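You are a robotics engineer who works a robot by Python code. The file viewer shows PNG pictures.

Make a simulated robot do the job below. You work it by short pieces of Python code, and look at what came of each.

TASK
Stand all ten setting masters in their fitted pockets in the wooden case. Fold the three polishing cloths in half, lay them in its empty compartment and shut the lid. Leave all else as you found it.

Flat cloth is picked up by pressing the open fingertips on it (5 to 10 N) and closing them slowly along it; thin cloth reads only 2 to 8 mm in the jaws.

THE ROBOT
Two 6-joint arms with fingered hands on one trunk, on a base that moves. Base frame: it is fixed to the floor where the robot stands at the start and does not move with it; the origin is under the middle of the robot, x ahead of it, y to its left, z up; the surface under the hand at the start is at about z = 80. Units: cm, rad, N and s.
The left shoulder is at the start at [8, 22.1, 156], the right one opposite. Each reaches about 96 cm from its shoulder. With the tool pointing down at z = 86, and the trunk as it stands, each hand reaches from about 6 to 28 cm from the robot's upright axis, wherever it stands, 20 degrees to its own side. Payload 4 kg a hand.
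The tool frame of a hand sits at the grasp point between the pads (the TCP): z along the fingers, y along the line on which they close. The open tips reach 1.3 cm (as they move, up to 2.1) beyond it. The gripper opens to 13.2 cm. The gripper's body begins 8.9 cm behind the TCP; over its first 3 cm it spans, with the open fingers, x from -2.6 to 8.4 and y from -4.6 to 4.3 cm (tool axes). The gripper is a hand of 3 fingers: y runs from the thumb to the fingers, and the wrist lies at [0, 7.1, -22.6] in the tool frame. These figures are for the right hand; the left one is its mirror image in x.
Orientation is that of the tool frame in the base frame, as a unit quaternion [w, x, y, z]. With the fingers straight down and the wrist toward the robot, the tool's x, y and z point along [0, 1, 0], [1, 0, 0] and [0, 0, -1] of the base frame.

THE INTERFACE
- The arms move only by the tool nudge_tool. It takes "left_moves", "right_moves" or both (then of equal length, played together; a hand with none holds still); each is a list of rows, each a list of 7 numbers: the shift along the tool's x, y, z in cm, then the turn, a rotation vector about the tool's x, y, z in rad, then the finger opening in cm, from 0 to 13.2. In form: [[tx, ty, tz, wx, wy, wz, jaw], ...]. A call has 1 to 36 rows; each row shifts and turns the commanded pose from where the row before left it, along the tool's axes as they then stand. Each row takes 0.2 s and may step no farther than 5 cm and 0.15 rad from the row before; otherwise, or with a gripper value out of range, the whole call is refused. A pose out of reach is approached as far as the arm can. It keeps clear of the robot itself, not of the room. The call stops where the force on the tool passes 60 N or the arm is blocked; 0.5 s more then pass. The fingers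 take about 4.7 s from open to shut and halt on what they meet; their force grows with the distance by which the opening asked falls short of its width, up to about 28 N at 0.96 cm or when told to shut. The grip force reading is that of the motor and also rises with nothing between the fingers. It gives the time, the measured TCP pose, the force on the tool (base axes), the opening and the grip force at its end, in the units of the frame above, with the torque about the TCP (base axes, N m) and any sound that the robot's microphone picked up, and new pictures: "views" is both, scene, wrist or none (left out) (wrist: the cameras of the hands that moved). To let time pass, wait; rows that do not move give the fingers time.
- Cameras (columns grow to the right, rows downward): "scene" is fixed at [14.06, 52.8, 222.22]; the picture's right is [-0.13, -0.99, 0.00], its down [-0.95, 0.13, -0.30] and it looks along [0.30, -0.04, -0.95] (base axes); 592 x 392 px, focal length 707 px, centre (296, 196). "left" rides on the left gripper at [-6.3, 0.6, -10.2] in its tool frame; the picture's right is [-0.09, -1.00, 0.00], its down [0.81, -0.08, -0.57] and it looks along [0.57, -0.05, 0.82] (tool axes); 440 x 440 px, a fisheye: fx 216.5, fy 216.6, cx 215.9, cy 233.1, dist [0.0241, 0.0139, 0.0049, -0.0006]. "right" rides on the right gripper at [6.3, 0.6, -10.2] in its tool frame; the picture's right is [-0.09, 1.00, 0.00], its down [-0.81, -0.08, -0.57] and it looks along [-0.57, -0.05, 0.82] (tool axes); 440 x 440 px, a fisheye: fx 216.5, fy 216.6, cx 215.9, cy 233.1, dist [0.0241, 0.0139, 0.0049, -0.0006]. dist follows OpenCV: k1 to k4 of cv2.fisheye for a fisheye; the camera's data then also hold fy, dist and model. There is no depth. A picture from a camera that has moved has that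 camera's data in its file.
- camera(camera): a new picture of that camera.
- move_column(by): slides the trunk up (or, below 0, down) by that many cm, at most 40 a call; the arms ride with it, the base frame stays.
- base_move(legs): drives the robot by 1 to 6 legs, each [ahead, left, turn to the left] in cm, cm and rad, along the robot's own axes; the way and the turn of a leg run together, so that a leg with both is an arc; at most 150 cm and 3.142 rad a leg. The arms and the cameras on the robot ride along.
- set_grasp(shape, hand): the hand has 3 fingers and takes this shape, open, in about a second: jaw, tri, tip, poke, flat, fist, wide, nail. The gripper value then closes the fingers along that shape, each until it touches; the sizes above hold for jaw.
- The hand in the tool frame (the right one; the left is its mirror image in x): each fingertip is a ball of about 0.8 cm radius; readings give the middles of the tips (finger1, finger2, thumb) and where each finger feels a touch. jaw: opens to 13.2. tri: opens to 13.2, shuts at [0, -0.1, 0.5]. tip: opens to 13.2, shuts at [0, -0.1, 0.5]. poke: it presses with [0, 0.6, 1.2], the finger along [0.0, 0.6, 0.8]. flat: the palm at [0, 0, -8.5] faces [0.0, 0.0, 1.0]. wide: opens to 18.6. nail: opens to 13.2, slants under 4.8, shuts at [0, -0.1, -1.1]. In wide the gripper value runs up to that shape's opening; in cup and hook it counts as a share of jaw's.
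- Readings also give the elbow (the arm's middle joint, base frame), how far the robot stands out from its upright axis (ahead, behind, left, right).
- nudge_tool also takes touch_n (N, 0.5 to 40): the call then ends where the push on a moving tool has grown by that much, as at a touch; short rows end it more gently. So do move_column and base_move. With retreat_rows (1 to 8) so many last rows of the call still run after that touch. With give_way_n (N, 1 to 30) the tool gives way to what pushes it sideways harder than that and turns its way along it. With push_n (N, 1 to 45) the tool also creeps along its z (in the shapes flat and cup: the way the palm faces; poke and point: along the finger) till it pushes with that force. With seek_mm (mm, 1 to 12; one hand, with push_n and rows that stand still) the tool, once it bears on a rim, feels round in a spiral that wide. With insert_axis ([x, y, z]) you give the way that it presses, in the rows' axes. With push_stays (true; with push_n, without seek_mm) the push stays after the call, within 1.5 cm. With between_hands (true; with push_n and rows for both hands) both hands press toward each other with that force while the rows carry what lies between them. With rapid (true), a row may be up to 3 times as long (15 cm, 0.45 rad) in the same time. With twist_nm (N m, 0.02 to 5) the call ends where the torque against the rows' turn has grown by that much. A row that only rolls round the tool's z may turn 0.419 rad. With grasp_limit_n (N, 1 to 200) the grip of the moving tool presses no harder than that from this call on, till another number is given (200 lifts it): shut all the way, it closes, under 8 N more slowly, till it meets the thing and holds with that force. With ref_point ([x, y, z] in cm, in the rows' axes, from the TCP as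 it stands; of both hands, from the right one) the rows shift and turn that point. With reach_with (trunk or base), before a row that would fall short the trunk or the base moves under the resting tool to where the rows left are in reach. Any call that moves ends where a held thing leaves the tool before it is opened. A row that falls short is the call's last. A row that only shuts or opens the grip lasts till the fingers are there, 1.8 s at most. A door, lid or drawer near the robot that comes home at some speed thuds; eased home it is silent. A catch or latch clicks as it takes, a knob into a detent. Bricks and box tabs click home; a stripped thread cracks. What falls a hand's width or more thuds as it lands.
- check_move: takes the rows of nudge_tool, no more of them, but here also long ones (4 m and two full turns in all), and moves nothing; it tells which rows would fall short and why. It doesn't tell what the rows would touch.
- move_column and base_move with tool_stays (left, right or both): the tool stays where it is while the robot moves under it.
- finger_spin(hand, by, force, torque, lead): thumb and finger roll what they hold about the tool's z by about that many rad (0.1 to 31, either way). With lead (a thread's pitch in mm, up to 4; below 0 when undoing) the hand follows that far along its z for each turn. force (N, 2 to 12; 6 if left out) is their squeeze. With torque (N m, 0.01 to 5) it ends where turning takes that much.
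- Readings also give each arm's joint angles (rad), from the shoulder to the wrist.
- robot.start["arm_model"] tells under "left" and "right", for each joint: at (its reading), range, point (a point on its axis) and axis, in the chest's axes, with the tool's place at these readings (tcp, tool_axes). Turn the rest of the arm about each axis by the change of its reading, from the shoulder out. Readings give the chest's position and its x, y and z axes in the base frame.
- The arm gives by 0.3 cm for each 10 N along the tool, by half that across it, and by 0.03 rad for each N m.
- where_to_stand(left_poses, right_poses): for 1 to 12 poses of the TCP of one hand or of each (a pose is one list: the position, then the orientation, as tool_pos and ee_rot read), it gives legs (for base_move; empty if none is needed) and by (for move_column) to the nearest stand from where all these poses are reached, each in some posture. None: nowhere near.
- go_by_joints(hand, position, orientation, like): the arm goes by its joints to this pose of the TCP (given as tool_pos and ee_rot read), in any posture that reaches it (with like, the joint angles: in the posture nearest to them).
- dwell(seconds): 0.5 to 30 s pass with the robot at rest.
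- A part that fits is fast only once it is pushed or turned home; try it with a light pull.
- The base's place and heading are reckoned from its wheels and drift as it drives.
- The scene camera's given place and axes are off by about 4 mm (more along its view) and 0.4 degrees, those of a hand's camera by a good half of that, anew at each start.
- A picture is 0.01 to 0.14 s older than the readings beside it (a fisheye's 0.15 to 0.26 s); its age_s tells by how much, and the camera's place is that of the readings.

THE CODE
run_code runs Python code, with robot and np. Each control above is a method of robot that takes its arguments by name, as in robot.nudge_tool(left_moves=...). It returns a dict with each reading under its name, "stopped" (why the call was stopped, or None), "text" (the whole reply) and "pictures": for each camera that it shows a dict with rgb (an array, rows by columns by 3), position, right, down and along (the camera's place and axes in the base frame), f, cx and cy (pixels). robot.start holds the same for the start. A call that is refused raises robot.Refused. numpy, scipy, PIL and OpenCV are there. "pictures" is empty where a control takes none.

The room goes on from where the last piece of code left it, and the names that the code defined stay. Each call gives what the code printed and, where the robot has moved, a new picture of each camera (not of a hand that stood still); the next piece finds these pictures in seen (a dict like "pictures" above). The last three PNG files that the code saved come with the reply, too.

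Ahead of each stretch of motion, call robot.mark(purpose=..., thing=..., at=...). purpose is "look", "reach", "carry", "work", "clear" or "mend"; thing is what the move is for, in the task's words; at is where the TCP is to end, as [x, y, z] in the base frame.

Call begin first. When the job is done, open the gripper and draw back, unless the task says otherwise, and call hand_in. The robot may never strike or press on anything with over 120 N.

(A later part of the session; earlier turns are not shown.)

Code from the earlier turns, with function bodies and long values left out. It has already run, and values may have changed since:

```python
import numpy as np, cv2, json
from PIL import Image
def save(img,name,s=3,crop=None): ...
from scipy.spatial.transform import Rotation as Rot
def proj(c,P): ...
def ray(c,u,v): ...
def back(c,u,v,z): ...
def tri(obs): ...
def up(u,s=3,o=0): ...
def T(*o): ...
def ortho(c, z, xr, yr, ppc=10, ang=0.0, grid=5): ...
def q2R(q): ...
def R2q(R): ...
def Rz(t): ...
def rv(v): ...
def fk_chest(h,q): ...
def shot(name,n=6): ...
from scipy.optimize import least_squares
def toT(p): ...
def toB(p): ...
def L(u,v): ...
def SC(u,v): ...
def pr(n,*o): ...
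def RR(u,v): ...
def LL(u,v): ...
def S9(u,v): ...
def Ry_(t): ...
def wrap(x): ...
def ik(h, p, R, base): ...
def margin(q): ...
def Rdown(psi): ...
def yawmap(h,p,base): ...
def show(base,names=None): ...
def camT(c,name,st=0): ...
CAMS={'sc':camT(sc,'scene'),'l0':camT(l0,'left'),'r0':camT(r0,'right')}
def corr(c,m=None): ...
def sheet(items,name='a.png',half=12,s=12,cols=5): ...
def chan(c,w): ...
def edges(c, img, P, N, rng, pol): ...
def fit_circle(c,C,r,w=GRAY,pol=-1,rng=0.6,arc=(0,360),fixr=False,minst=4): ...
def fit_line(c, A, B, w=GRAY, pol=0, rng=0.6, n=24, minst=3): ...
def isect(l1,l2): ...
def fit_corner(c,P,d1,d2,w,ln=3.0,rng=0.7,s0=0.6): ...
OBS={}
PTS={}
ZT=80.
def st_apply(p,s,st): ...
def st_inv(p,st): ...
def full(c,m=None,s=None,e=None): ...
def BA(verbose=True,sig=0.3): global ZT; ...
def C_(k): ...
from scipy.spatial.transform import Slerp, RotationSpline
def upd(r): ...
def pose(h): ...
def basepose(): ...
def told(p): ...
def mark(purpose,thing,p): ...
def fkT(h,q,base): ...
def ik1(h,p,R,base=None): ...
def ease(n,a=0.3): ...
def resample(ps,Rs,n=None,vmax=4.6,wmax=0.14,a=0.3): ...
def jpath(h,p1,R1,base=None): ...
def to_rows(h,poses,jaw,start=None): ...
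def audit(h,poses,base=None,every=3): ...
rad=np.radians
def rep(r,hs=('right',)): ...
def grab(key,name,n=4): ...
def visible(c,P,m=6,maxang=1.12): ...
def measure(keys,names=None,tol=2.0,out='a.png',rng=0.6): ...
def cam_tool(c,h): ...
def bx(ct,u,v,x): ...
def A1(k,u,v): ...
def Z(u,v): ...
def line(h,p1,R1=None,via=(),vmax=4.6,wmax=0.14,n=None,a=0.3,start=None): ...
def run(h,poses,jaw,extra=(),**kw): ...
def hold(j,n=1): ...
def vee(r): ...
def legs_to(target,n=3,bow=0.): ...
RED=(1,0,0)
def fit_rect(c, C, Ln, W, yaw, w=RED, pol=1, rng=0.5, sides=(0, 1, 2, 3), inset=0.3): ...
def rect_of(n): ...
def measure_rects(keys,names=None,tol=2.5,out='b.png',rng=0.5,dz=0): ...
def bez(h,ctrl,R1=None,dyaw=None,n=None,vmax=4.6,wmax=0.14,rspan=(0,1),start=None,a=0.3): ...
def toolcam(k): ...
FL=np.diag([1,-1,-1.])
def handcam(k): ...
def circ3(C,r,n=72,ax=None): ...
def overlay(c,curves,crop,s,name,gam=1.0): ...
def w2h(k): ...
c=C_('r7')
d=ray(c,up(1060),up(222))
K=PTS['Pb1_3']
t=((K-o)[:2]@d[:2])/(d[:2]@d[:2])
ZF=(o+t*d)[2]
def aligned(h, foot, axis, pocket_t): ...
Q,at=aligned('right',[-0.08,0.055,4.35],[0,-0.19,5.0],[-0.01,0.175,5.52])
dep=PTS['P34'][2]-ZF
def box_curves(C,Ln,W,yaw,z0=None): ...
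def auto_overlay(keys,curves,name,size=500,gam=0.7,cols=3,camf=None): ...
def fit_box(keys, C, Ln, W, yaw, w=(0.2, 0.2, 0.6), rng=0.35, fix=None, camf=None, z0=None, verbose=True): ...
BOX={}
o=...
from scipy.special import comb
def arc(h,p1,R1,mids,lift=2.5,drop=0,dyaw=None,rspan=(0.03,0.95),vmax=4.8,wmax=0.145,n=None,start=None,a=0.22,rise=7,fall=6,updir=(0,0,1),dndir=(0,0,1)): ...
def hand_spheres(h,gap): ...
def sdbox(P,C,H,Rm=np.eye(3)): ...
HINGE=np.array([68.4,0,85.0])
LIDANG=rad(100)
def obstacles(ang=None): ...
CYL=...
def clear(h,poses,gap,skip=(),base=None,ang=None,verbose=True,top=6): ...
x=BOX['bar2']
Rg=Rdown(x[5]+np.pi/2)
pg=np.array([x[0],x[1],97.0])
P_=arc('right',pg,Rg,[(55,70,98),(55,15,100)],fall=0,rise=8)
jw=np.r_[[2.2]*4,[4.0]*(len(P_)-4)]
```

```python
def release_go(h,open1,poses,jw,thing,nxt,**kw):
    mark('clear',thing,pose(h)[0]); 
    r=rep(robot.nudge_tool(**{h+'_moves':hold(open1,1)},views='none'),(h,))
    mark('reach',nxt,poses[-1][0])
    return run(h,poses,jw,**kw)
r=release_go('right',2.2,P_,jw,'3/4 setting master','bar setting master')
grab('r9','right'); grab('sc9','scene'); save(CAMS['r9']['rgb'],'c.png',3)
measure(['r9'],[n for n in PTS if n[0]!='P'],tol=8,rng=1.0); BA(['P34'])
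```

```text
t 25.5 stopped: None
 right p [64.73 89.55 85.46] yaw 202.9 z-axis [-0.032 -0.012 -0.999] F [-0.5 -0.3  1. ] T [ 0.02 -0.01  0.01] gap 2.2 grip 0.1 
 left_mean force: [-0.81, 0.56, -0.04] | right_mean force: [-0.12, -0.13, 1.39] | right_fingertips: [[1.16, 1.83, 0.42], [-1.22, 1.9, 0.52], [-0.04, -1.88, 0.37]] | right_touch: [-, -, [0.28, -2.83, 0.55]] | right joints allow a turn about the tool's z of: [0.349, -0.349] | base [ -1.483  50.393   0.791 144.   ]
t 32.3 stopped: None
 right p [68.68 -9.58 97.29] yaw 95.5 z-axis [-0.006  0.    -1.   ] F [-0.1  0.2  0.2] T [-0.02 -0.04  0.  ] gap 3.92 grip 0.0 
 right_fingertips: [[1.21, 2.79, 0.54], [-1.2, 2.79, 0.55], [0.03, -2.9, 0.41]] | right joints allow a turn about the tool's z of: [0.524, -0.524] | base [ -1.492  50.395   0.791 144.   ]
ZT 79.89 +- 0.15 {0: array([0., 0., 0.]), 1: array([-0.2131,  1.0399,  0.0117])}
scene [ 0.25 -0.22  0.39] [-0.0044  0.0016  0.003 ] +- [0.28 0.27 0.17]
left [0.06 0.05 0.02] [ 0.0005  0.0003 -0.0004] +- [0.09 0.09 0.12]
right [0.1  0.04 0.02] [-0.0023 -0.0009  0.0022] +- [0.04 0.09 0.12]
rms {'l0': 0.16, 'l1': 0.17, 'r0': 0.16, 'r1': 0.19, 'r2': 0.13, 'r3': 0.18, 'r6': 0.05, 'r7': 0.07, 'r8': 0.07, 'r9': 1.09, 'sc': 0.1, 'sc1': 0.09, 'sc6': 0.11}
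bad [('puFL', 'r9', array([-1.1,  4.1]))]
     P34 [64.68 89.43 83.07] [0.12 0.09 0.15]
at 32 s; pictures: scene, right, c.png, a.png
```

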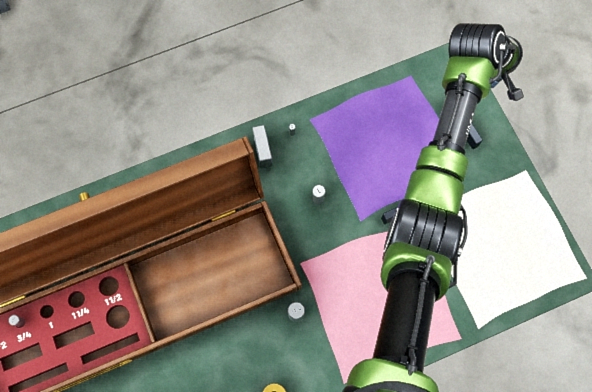

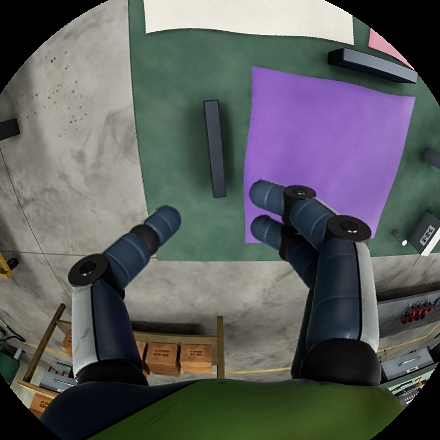

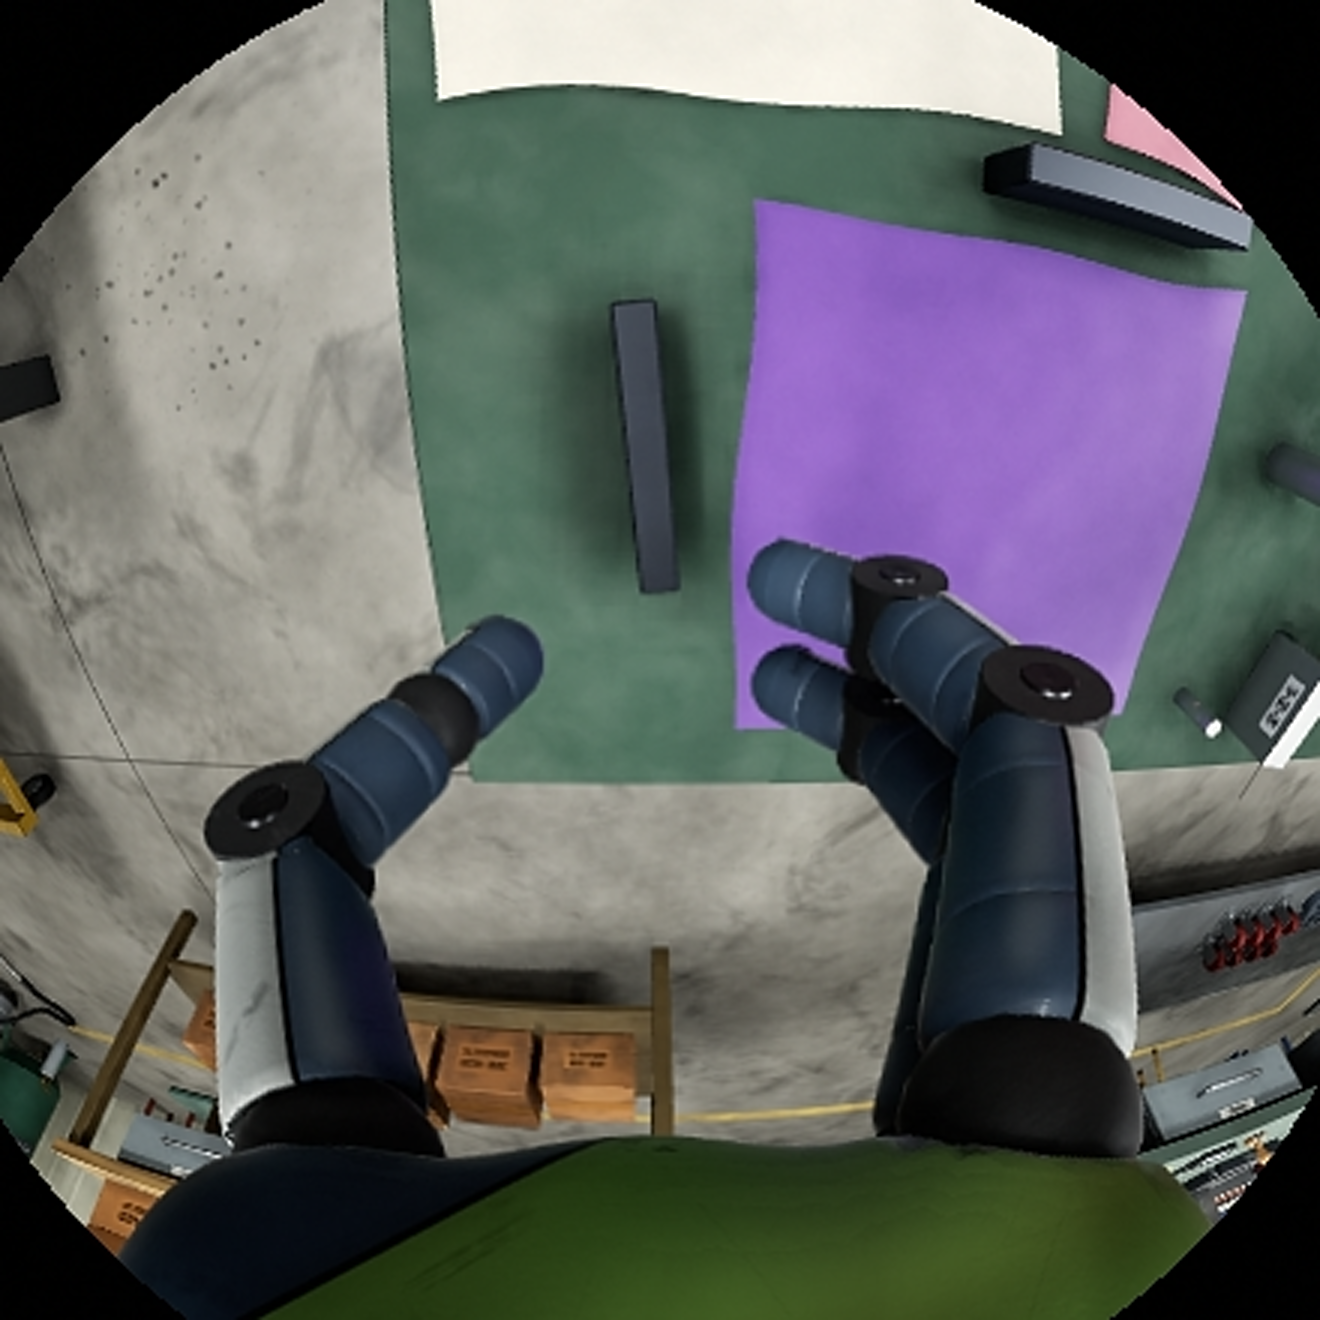

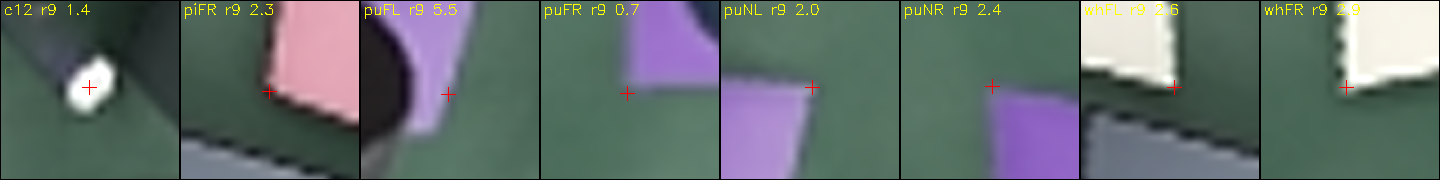

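```python
OBS.pop(('puFL','r9')); BA(['P34','P12','P1'])
def Lb(a,z,b0=70,b1=98): return np.linspace([a,b0,z],[a,b1,z],30)
def prof(k,pts):
    c=C_(k); return [(c['position'],ray(c,up(u),up(v))) for u,v in pts]
def line_az(obs):
    # lines along b: intersect rays in the (a,z) plane
    A=np.zeros((2,2)); y=np.zeros(2)
    for o,d in obs:
        d=d[[0,2]]/np.linalg.norm(d[[0,2]]); M=np.eye(2)-np.outer(d,d); A+=M; y+=M@o[[0,2]]
    return np.linalg.solve(A,y).round(2)
ims=[]
for k in('r6','r7','r8','sc6'):
    c=C_(k); o=c['position']; print(k,o.round(1))
    # strip image: for a range of elevation angles in the a-z plane, sample along b
    rows=[]; As=np.arange(47,73,0.02); 
    for bb in np.arange(76,90,0.1):
        uv=proj(c,np.stack([As,np.full_like(As,bb),np.full_like(As,84.5)],1)).astype(np.float32)
        rows.append(cv2.remap(c['rgb'],uv[None,:,0],uv[None,:,1],cv2.INTER_CUBIC)[0])
    im=(255*(np.array(rows)/255.)**0.6).astype(np.uint8)
    for a_ in range(47,73): cv2.line(im,(int((a_-47)*50),0),(int((a_-47)*50),12),(255,255,0),1); cv2.putText(im,str(a_),(int((a_-47)*50)+2,24),0,.4,(255,255,0),1)
    ims.append(im)
Image.fromarray(np.vstack(ims)).save('a.png')
BOX['bar2']=fit_box(['sc6','r0','r1','r9'],BOX['bar2'][:3],11.3,1.45,BOX['bar2'][5])
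```

```text
ZT 79.89 +- 0.15 {0: array([0., 0., 0.]), 1: array([-0.2489,  1.0527,  0.0123])}
scene [ 0.33 -0.17  0.33] [-0.0041  0.001   0.0027] +- [0.28 0.27 0.17]
left [0.05 0.05 0.01] [ 0.0005  0.0005 -0.0006] +- [0.09 0.09 0.12]
right [0.1  0.05 0.01] [-0.0021 -0.0006  0.0017] +- [0.04 0.09 0.12]
rms {'l0': 0.11, 'l1': 0.17, 'r0': 0.15, 'r1': 0.15, 'r2': 0.14, 'r3': 0.18, 'r6': 0.05, 'r7': 0.07, 'r8': 0.07, 'r9': 0.23, 'sc': 0.09, 'sc1': 0.09, 'sc6': 0.11}
      P1 [64.6  84.04 83.07] [0.11 0.08 0.15]
     P12 [64.63 94.23 83.08] [0.13 0.09 0.15]
     P34 [64.64 89.46 83.07] [0.12 0.09 0.15]
r6 [ 43.6  90.5 105.5]
r7 [66.5 83.4 98.8]
r8 [67.  83.5 95.6]
sc6 [ 27.7  46.7 222. ]
box [68.42 -9.6  83.49 11.34  1.38] yaw 5.10 n 270 mad px 0.18
at 32 s; pictures: a.png
```

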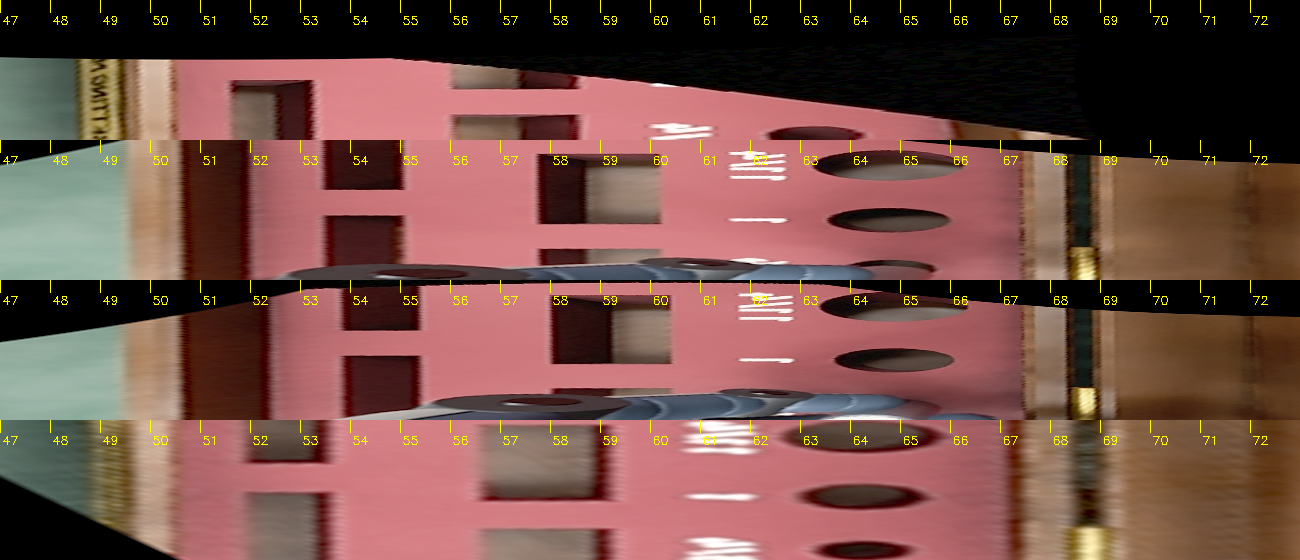

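```python
_ob=obstacles
def obstacles(ang=None):
    ob=_ob(ang)
    for n in('front','back','wallR','wallL','div'):
        c,hh,Rm=ob[n]; c=c.copy(); c[2]=82.3; hh=hh.copy(); hh[2]=2.4
        if n=='front': c[0]=50.0
        if n=='back': c[0]=67.85
        ob[n]=(c,hh,Rm)
    return ob
mark('reach','bar setting master',[68.6,-9.6,88])
r=rep(robot.move_column(by=-9))
grab('r10','right'); measure(['r10'],[n for n in PTS if n[0]!='P' and n!='puFL'],tol=2,out=None); BA([])
x=fit_box(['r10','r9','sc6','r0'],BOX['bar2'][:3],11.3,1.45,BOX['bar2'][5])
x=fit_box(['r10'],[x[0],x[1],83.65],11.3,1.45,x[5],fix={2:83.65}); BOX['bar2']=x
auto_overlay(['r10'],box_curves(x[:3],*x[3:]),'a.png',900)
```

```text
t 34.0 stopped: None
 right p [69.   -9.62 88.33] yaw 95.6 z-axis [-0.006  0.    -1.   ] F [0.  0.1 0.3] T [-0.   -0.01  0.01] gap 3.92 grip 0.0 
 right_fingertips: [[1.21, 2.79, 0.54], [-1.2, 2.79, 0.55], [0.03, -2.9, 0.41]] | base [ -1.247  50.259   0.792 134.98 ]
ZT 79.89 +- 0.15 {0: array([0., 0., 0.]), 1: array([-0.2804,  1.0462,  0.0129])}
scene [ 0.29 -0.09  0.31] [-0.0037  0.0013  0.0023] +- [0.28 0.27 0.16]
left [0.06 0.06 0.  ] [ 0.0006  0.0005 -0.0009] +- [0.09 0.09 0.12]
right [0.08 0.06 0.01] [-0.0017 -0.0001  0.0016] +- [0.04 0.09 0.12]
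rms {'l0': 0.13, 'l1': 0.18, 'r0': 0.14, 'r1': 0.14, 'r10': 0.25, 'r2': 0.13, 'r3': 0.18, 'r6': 0.05, 'r7': 0.07, 'r8': 0.07, 'r9': 0.25, 'sc': 0.1, 'sc1': 0.09, 'sc6': 0.12}
box [68.41 -9.62 83.49 11.37  1.39] yaw 5.19 n 272 mad px 0.22
box [68.34 -9.63 83.65 11.25  1.37] yaw 5.24 n 68 mad px 0.21
at 34 s; pictures: scene, right, left, a.png
```

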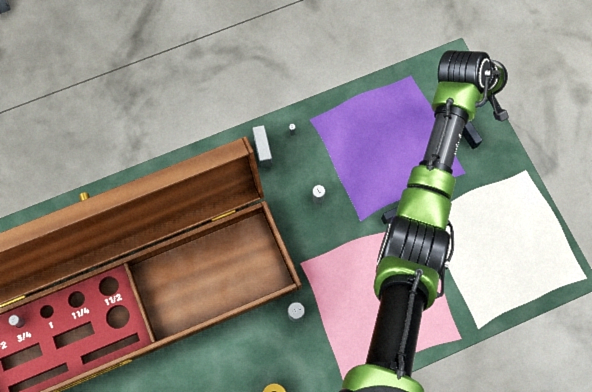

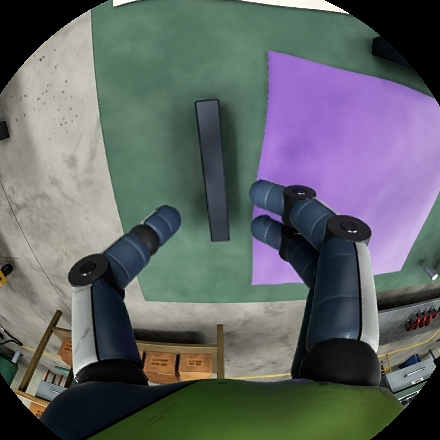

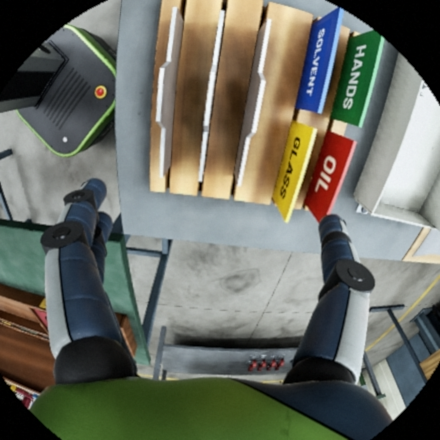

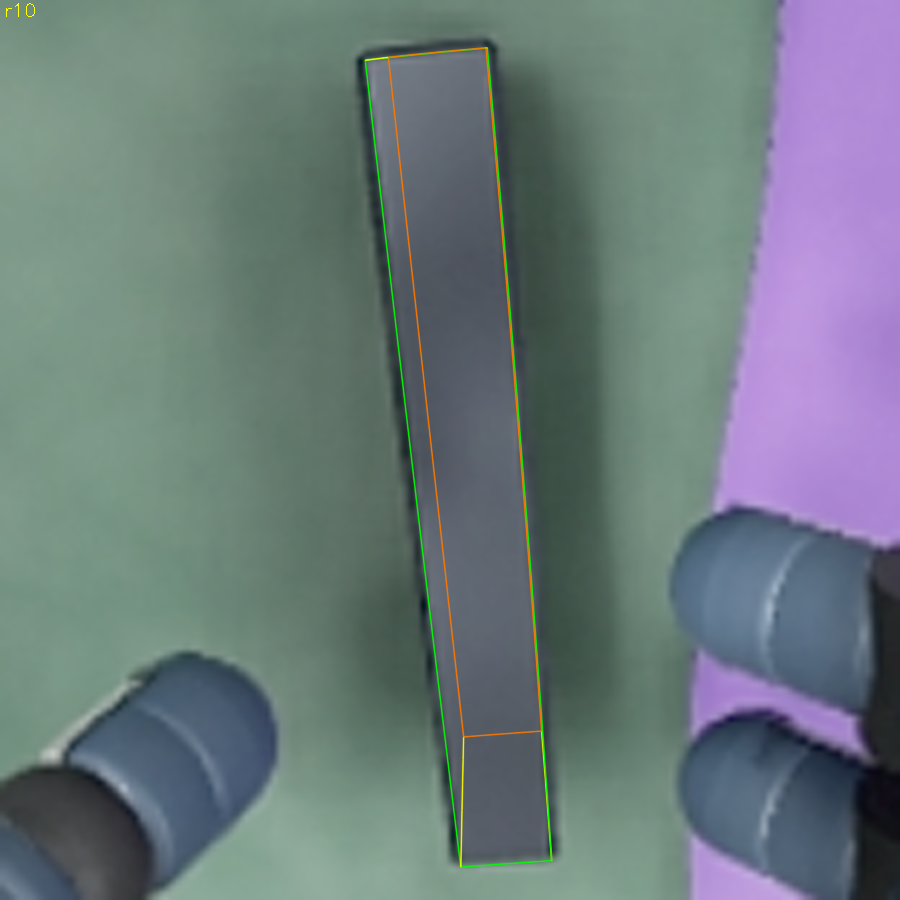

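```python
x=BOX['bar2']; Rg=Rdown(x[5]+np.pi/2); pg=x[:3]-Rg@[0,-0.08,0]; pg[2]=83.45
mark('reach','bar setting master',pg)
r=run('right',line('right',pg,Rg,vmax=1.8),2.8); print(pg)
grab('r11','right')
def box_in_hand(k,x0,Ln=11.25,W=1.37,**kw):
    return fit_box([k],x0[:3],Ln,W,x0[3],fix={3:Ln},camf=handcam,**kw)
y=box_in_hand('r11',[0,0.08,0.2,0])
auto_overlay(['r11'],box_curves(y[:3],*y[3:],z0=y[2]-3.8),'a.png',900,camf=handcam)
```

```text
t 35.4 stopped: None
 right p [68.27 -9.56 83.4 ] yaw 95.0 z-axis [-0.    -0.002 -1.   ] F [ 0.  -0.2  0.2] T [0.04 0.01 0.01] gap 2.75 grip 0.0 
 right_fingertips: [[1.19, 2.17, 0.47], [-1.23, 2.18, 0.47], [0.02, -2.32, 0.41]] | right joints allow a turn about the tool's z of: [0.349, -0.524] | base [ -1.282  50.229   0.793 134.98 ]
[68.32924388 -9.5526631  83.45      ]
box [-0.19  0.02  0.18 11.25  1.38] yaw 0.10 n 68 mad px 0.20
at 35 s; pictures: scene, right, a.png
```

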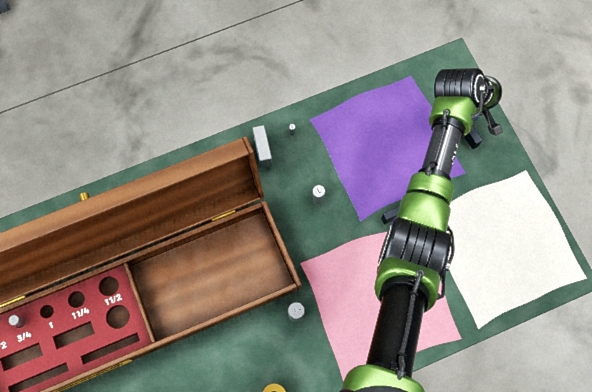

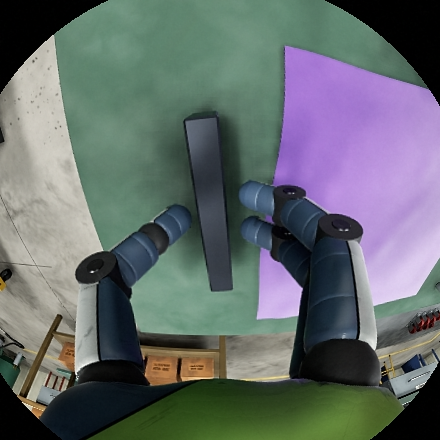

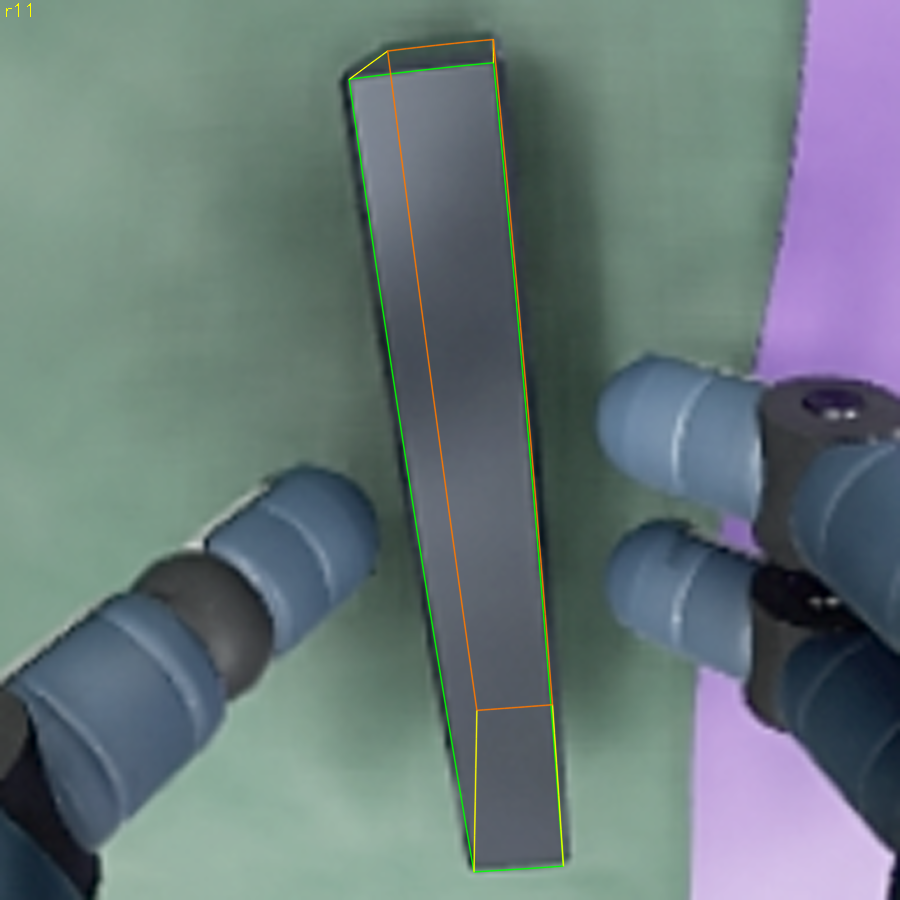

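```python
r=rep(robot.nudge_tool(right_moves=[[-0.1,0,0.15,0,0,0,2.4]]+hold(0,2),grasp_limit_n=22,views='none'))
grab('r12','right'); y=box_in_hand('r12',[-0.1,0.08,0.3,0])
auto_overlay(['r12'],box_curves(y[:3],*y[3:],z0=y[2]-3.8),'a.png',900,camf=handcam)
```

```text
t 37.0 stopped: None
 right p [68.42 -9.55 83.21] yaw 95.0 z-axis [ 0.  0. -1.] F [ 0.  -0.3  0.3] T [0.03 0.02 0.01] gap 1.3 grip 22.2 
 left_mean force: [-0.67, 0.73, 0.13] | right_mean force: [0.03, -0.19, 0.4] | right_fingertips: [[1.2, 1.35, 0.48], [-1.18, 1.3, 0.46], [0.0, -1.37, 0.24]] | right_touch: [[1.3, 0.78, 0.53], [-1.18, 0.86, 0.58], [-0.05, -0.8, 0.26]] | right joints allow a turn about the tool's z of: [0.349, -0.524] | base [ -1.282  50.229   0.793 134.97 ]
box [-0.04 -0.12  0.47 11.25  1.38] yaw 0.24 n 68 mad px 0.24
at 37 s; pictures: scene, right, a.png
```

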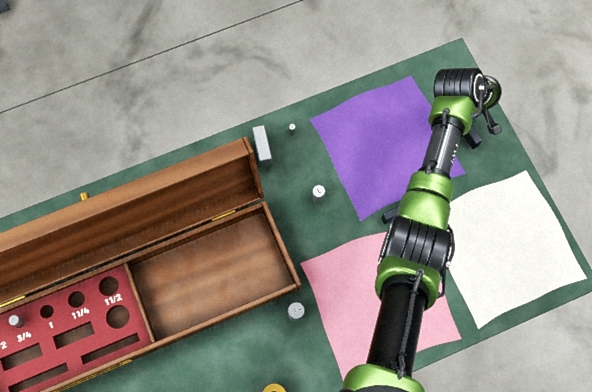

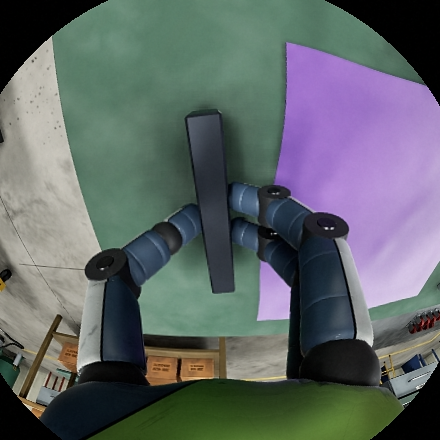

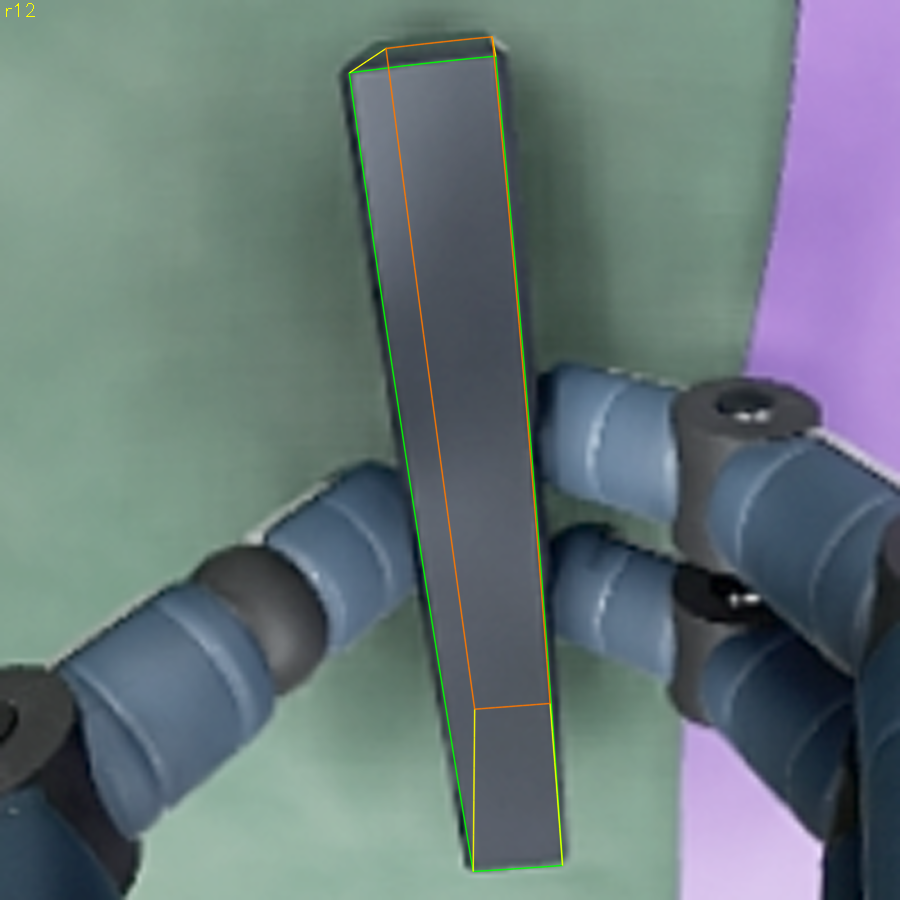

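```python
C,Ln,W,yaw=rect_of('Pp2'); print(C,Ln,W,np.degrees(yaw))
Rp=Rdown(yaw+np.pi/2); pp=C+[0,0,1.1+3.35]
held=BOX.pop('bar2')
P_=arc('right',pp,Rp,[(56,15,100),(50,70,98)],lift=2,drop=1.5,rise=9,fall=8,rspan=(0.03,0.88),vmax=4.6,a=0.28); clear('right',P_,1.3); print(np.round([p for p,_ in P_[-8:]],1))
mark('carry','bar setting master',pp)
r=run('right',P_,0); print(pp)
grab('r13','right'); save(CAMS['r13']['rgb'],'c.png',3)
measure(['r13'],['P12','P1','P114','P112','Pring'],tol=5,out=None); measure_rects(['r13'],['Pb1','Pb2','Pp1'],tol=5); BA([])
```

```text
[53.01055162 89.28369746 83.08702956] 11.55650068943783 1.7731109997635712 89.90614216434302
n 32 clear [('front', (1.75, 31, 0)), ('table', (2.88, 0, 0)), ('insert', (3.16, 31, 0)), ('wallL', (6.48, 31, 12)), ('c34', (7.09, 31, 30)), ('ring', (8.34, 21, 54))] | margin (np.float64(0.16), np.float64(70.2), np.float64(0.16))
[[52.7 78.1 95.3]
 [52.7 81.5 94.6]
 [52.7 84.4 93.7]
 [52.8 86.8 92.7]
 [52.9 88.5 91.3]
 [53.  89.2 89.7]
 [53.  89.3 88.4]
 [53.  89.3 87.5]]
t 44.6 stopped: None
 right p [52.65 89.26 87.22] yaw 180.3 z-axis [ 0.005 -0.004 -1.   ] F [-0.1 -0.2 -4.8] T [ 0.04 -0.01  0.01] gap 1.1 grip 22.7 
 right_fingertips: [[1.2, 1.35, 0.48], [-1.18, 1.3, 0.46], [0.02, -1.42, 0.42]] | right_touch: [[1.23, 0.8, 0.58], [-1.22, 0.8, 0.46], [0.01, -0.84, 0.44]] | right joints allow a turn about the tool's z of: [0.873, -0.873] | base [ -1.282  50.229   0.793 134.97 ]
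[53.01055162 89.28369746 87.53702956]
ZT 79.89 +- 0.15 {0: array([0., 0., 0.]), 1: array([-0.2837,  1.0431,  0.013 ])}
scene [ 0.28 -0.09  0.31] [-0.0037  0.0013  0.0024] +- [0.28 0.27 0.16]
left [ 0.06  0.06 -0.  ] [ 0.0006  0.0006 -0.0008] +- [0.09 0.09 0.12]
right [0.08 0.06 0.01] [-0.0016  0.0001  0.0018] +- [0.04 0.09 0.12]
rms {'l0': 0.13, 'l1': 0.18, 'r0': 0.14, 'r1': 0.14, 'r10': 0.24, 'r13': 0.1, 'r2': 0.13, 'r3': 0.18, 'r6': 0.11, 'r7': 0.07, 'r8': 0.05, 'r9': 0.25, 'sc': 0.1, 'sc1': 0.09, 'sc6': 0.13}
at 45 s; pictures: scene, right, c.png, b.png
```

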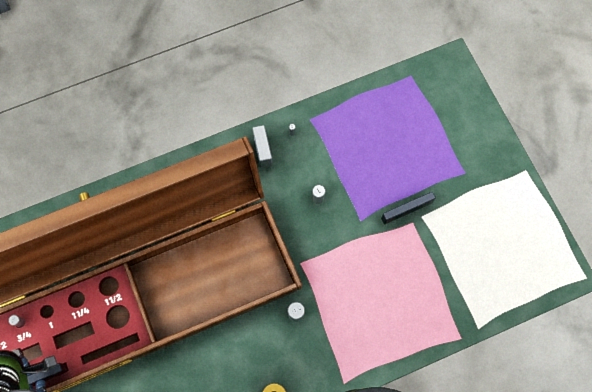

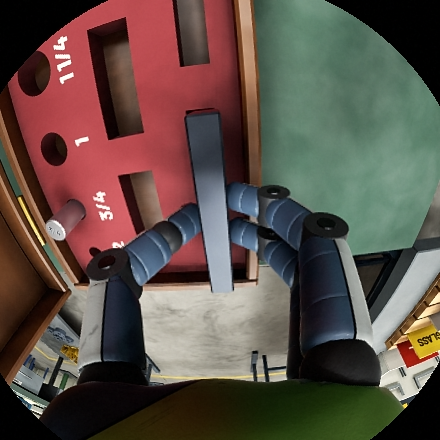

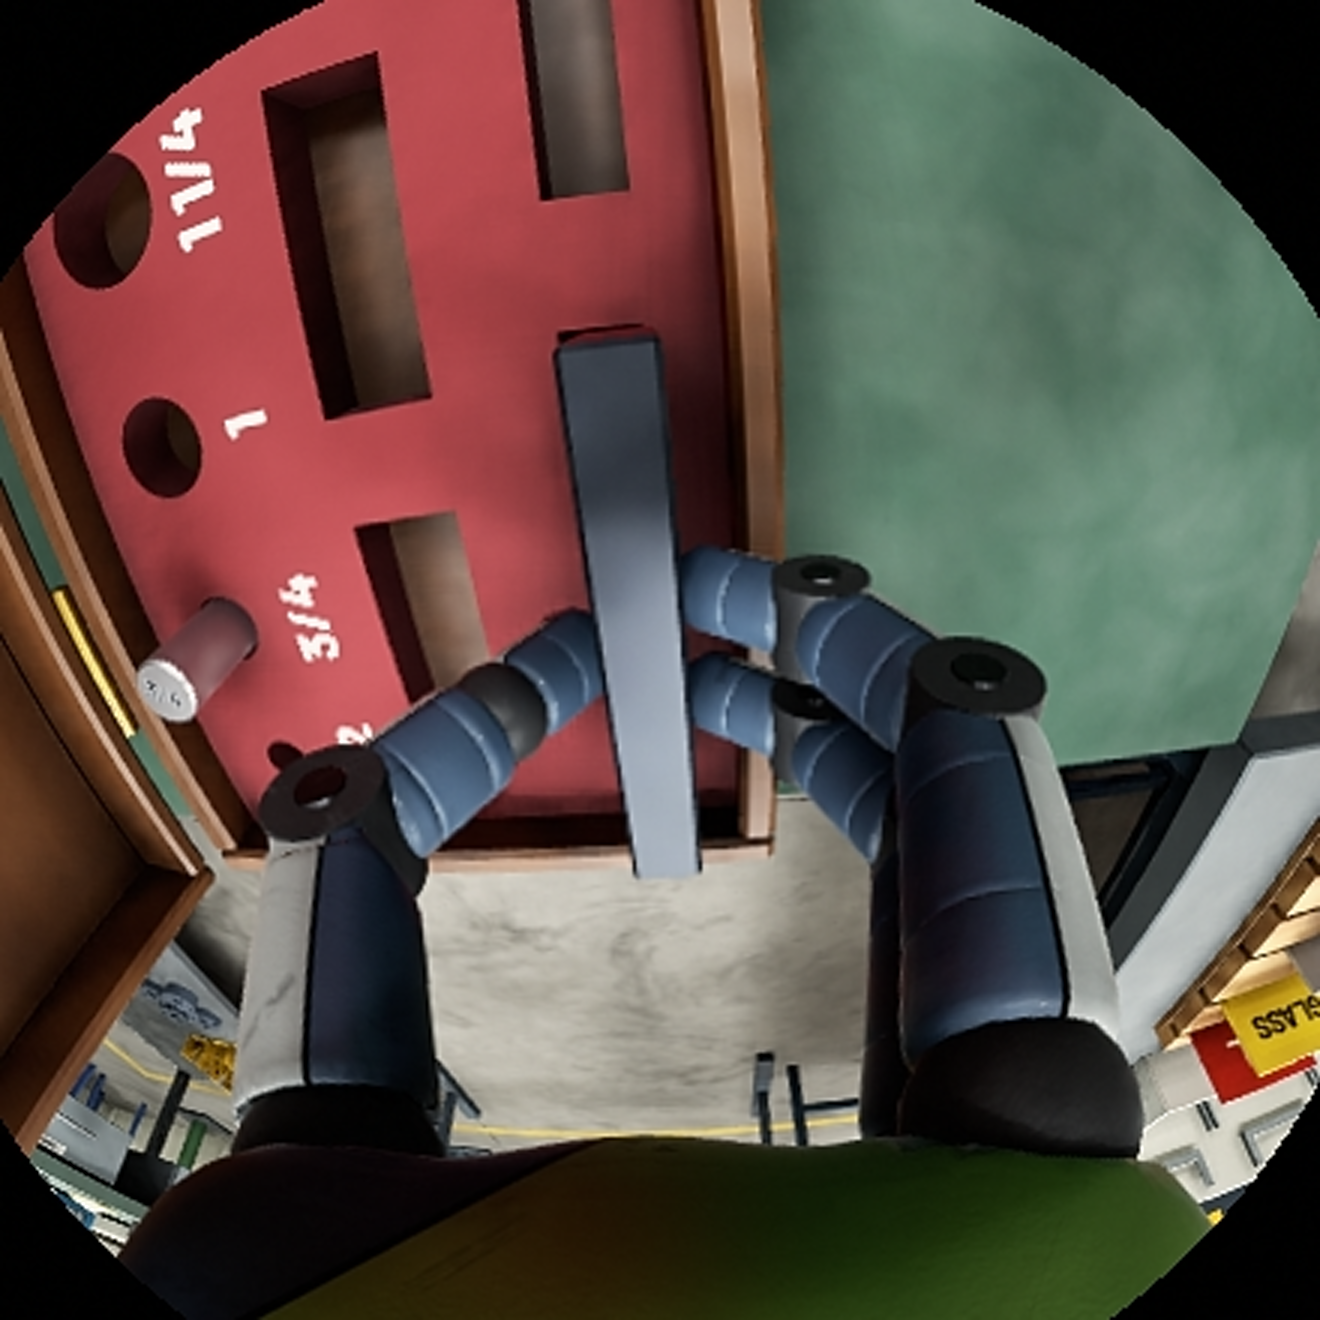

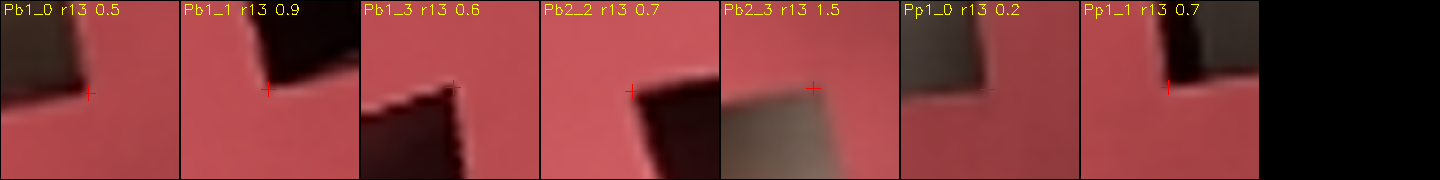

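```python
y=box_in_hand('r13',[-0.04,-0.12,0.47,0]); hc=handcam('r13'); f2,M=w2h('r13')
K=np.array([f2(PTS['Pp2_%d'%i]) for i in range(4)]); print('slot (flipped tool)',K.round(2),K.mean(0).round(3)); d=(K[2]+K[3]-K[0]-K[1]); print('slot yaw',np.degrees(np.arctan2(d[1],d[0])))
def boxR(y,roll,H,Ln,W,pitch=0):
    Rm=Rz(y[5])@rv([0,pitch,0])@rv([roll,0,0]); return Rm,[y[:3]+Rm@[sx*Ln/2,sy*W/2,-H] for sx,sy in((1,1),(1,-1),(-1,-1),(-1,1))]
def loop(K,col): return [(np.linspace(K[i],K[(i+1)%4],12),col) for i in range(4)]
ims=[]
for k in('r11','r12','r13'):
    yy=box_in_hand(k,[-0.04,-0.12,0.47,0] if k!='r11' else [-.19,.02,.18,0],verbose=False)
    cv=loop(boxR(yy,0,0,11.25,1.37)[1],(0,255,0))+loop(boxR(yy,0,3.7,11.43,1.59)[1],(255,255,0))
    if k=='r13': cv+=loop(K,(0,255,255))
    ims.append(np.vstack([overlay(handcam(k),c_,np.array([178,98,230,128]),10,None,0.5) for c_ in (cv,[])]))
Image.fromarray(np.hstack(ims)).save('a.png')
```

```text
box [ 0.29 -0.09  0.71 11.25  1.33] yaw 0.03 n 67 mad px 0.14
slot (flipped tool) [[-5.82 -0.46 -4.05]
 [-5.81  1.31 -4.06]
 [ 5.73  1.23 -4.1 ]
 [ 5.73 -0.54 -4.09]] [-0.045  0.386 -4.075]
slot yaw -0.3919406644506315
at 45 s; pictures: a.png
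```

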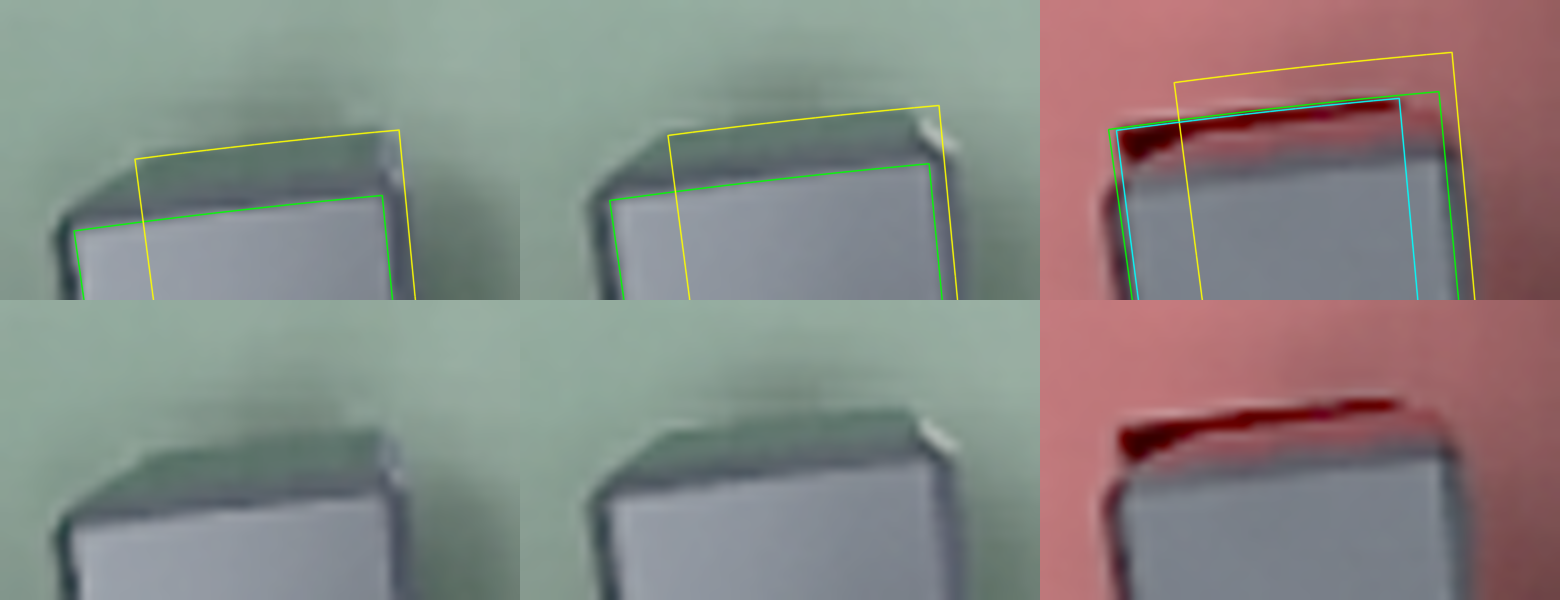

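```python
y=box_in_hand('r13',[-0.04,-0.1,0.42,0],w=(0,0.3,0.7),rng=0.2)
cv=loop(boxR(y,0,0,11.25,1.37)[1],(0,255,0))+loop(boxR(y,0,3.7,11.43,1.37)[1],(255,255,0))+loop(K,(0,255,255))
Image.fromarray(np.hstack([overlay(hc,cv,np.array([178,98,230,138]),14,None,0.5),overlay(hc,cv,np.array([195,262,247,302]),14,None,0.8)])).save('a.png')
```

```text
box [-0.02 -0.07  0.44 11.25  1.37] yaw 0.06 n 67 mad px 0.15
at 45 s; pictures: a.png
```

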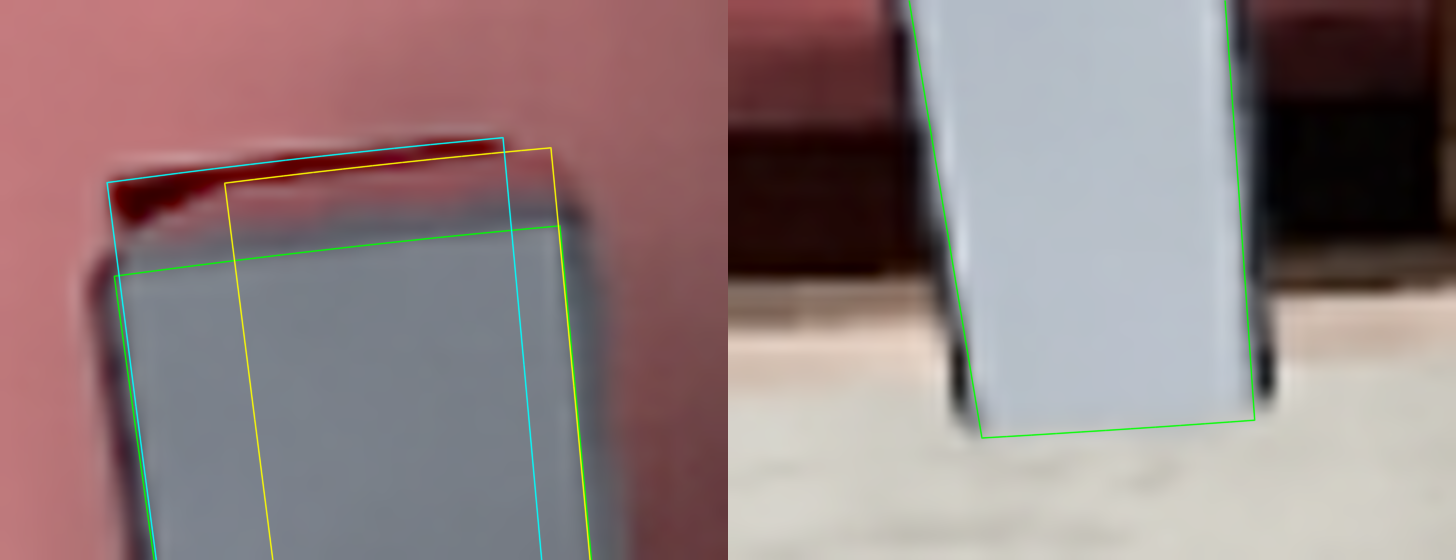

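```python
def align_box(k,pocket,fo,Ro,h='right'):
    # fo,Ro: object's bottom centre and frame in the flipped tool frame
    f2,M=w2h(k); C,Ln,W,yaw=rect_of(pocket); p,R=pose(h); Hm=R@FL
    Cw=p+Hm@f2(C); u=Hm@M@[np.cos(yaw),np.sin(yaw),0]; ya=np.arctan2(u[1],u[0])
    if (Hm@Ro[:,0])@u<0: ya+=np.pi
    Q=Rz(ya)@Ro.T@FL
    return Q,(lambda dz:Cw+[0,0,dz]-Q@FL@np.asarray(fo))
Ro=Rz(y[5])@rv([0.008,0,0]); fo=y[:3]+Ro@[-0.02,0,-3.81]; print(fo)
Q,at=align_box('r13','Pp2',fo,Ro)
P_=[(at(z),Q) for z in(0.62,0.45,0.35,0.25,0.1,-0.05,-0.25,-0.5,-0.75,-0.9)]
mark('carry','bar setting master',P_[-1][0])
r=run('right',P_,0,touch_n=4); print(P_[-1][0])
grab('r14','right'); save(CAMS['r14']['rgb'],'a.png',5,(140,80,300,320))
```

```text
[-0.04159284 -0.03468625 -3.37157917]
t 47.2 stopped: stopped in row 10 (right hand): the force on the tool changed by as much as was asked; the commanded pose now lies on the row's line, as far along as the tool got
 right p [53.12 89.31 85.9 ] yaw 179.9 z-axis [-0.01 -0.   -1.  ] F [-0.8  0.5 -5.2] T [ 0.05 -0.04  0.02] gap 1.1 grip 22.5 
 right_fingertips: [[1.2, 1.35, 0.48], [-1.18, 1.3, 0.46], [0.02, -1.42, 0.42]] | right_touch: [[1.18, 0.83, 0.48], [-1.22, 0.79, 0.48], [-0.04, -0.84, 0.37]] | right joints allow a turn about the tool's z of: [1.047, -0.873] | stopped in row 10 (right hand): the force on the tool changed by as much as was asked; the commanded pose now lies on the row's line, as far along as the tool got | base [ -1.285  50.221   0.793 134.96 ]
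[53.11153631 89.24580294 85.61823925]
at 47 s; pictures: scene, right, a.png
```

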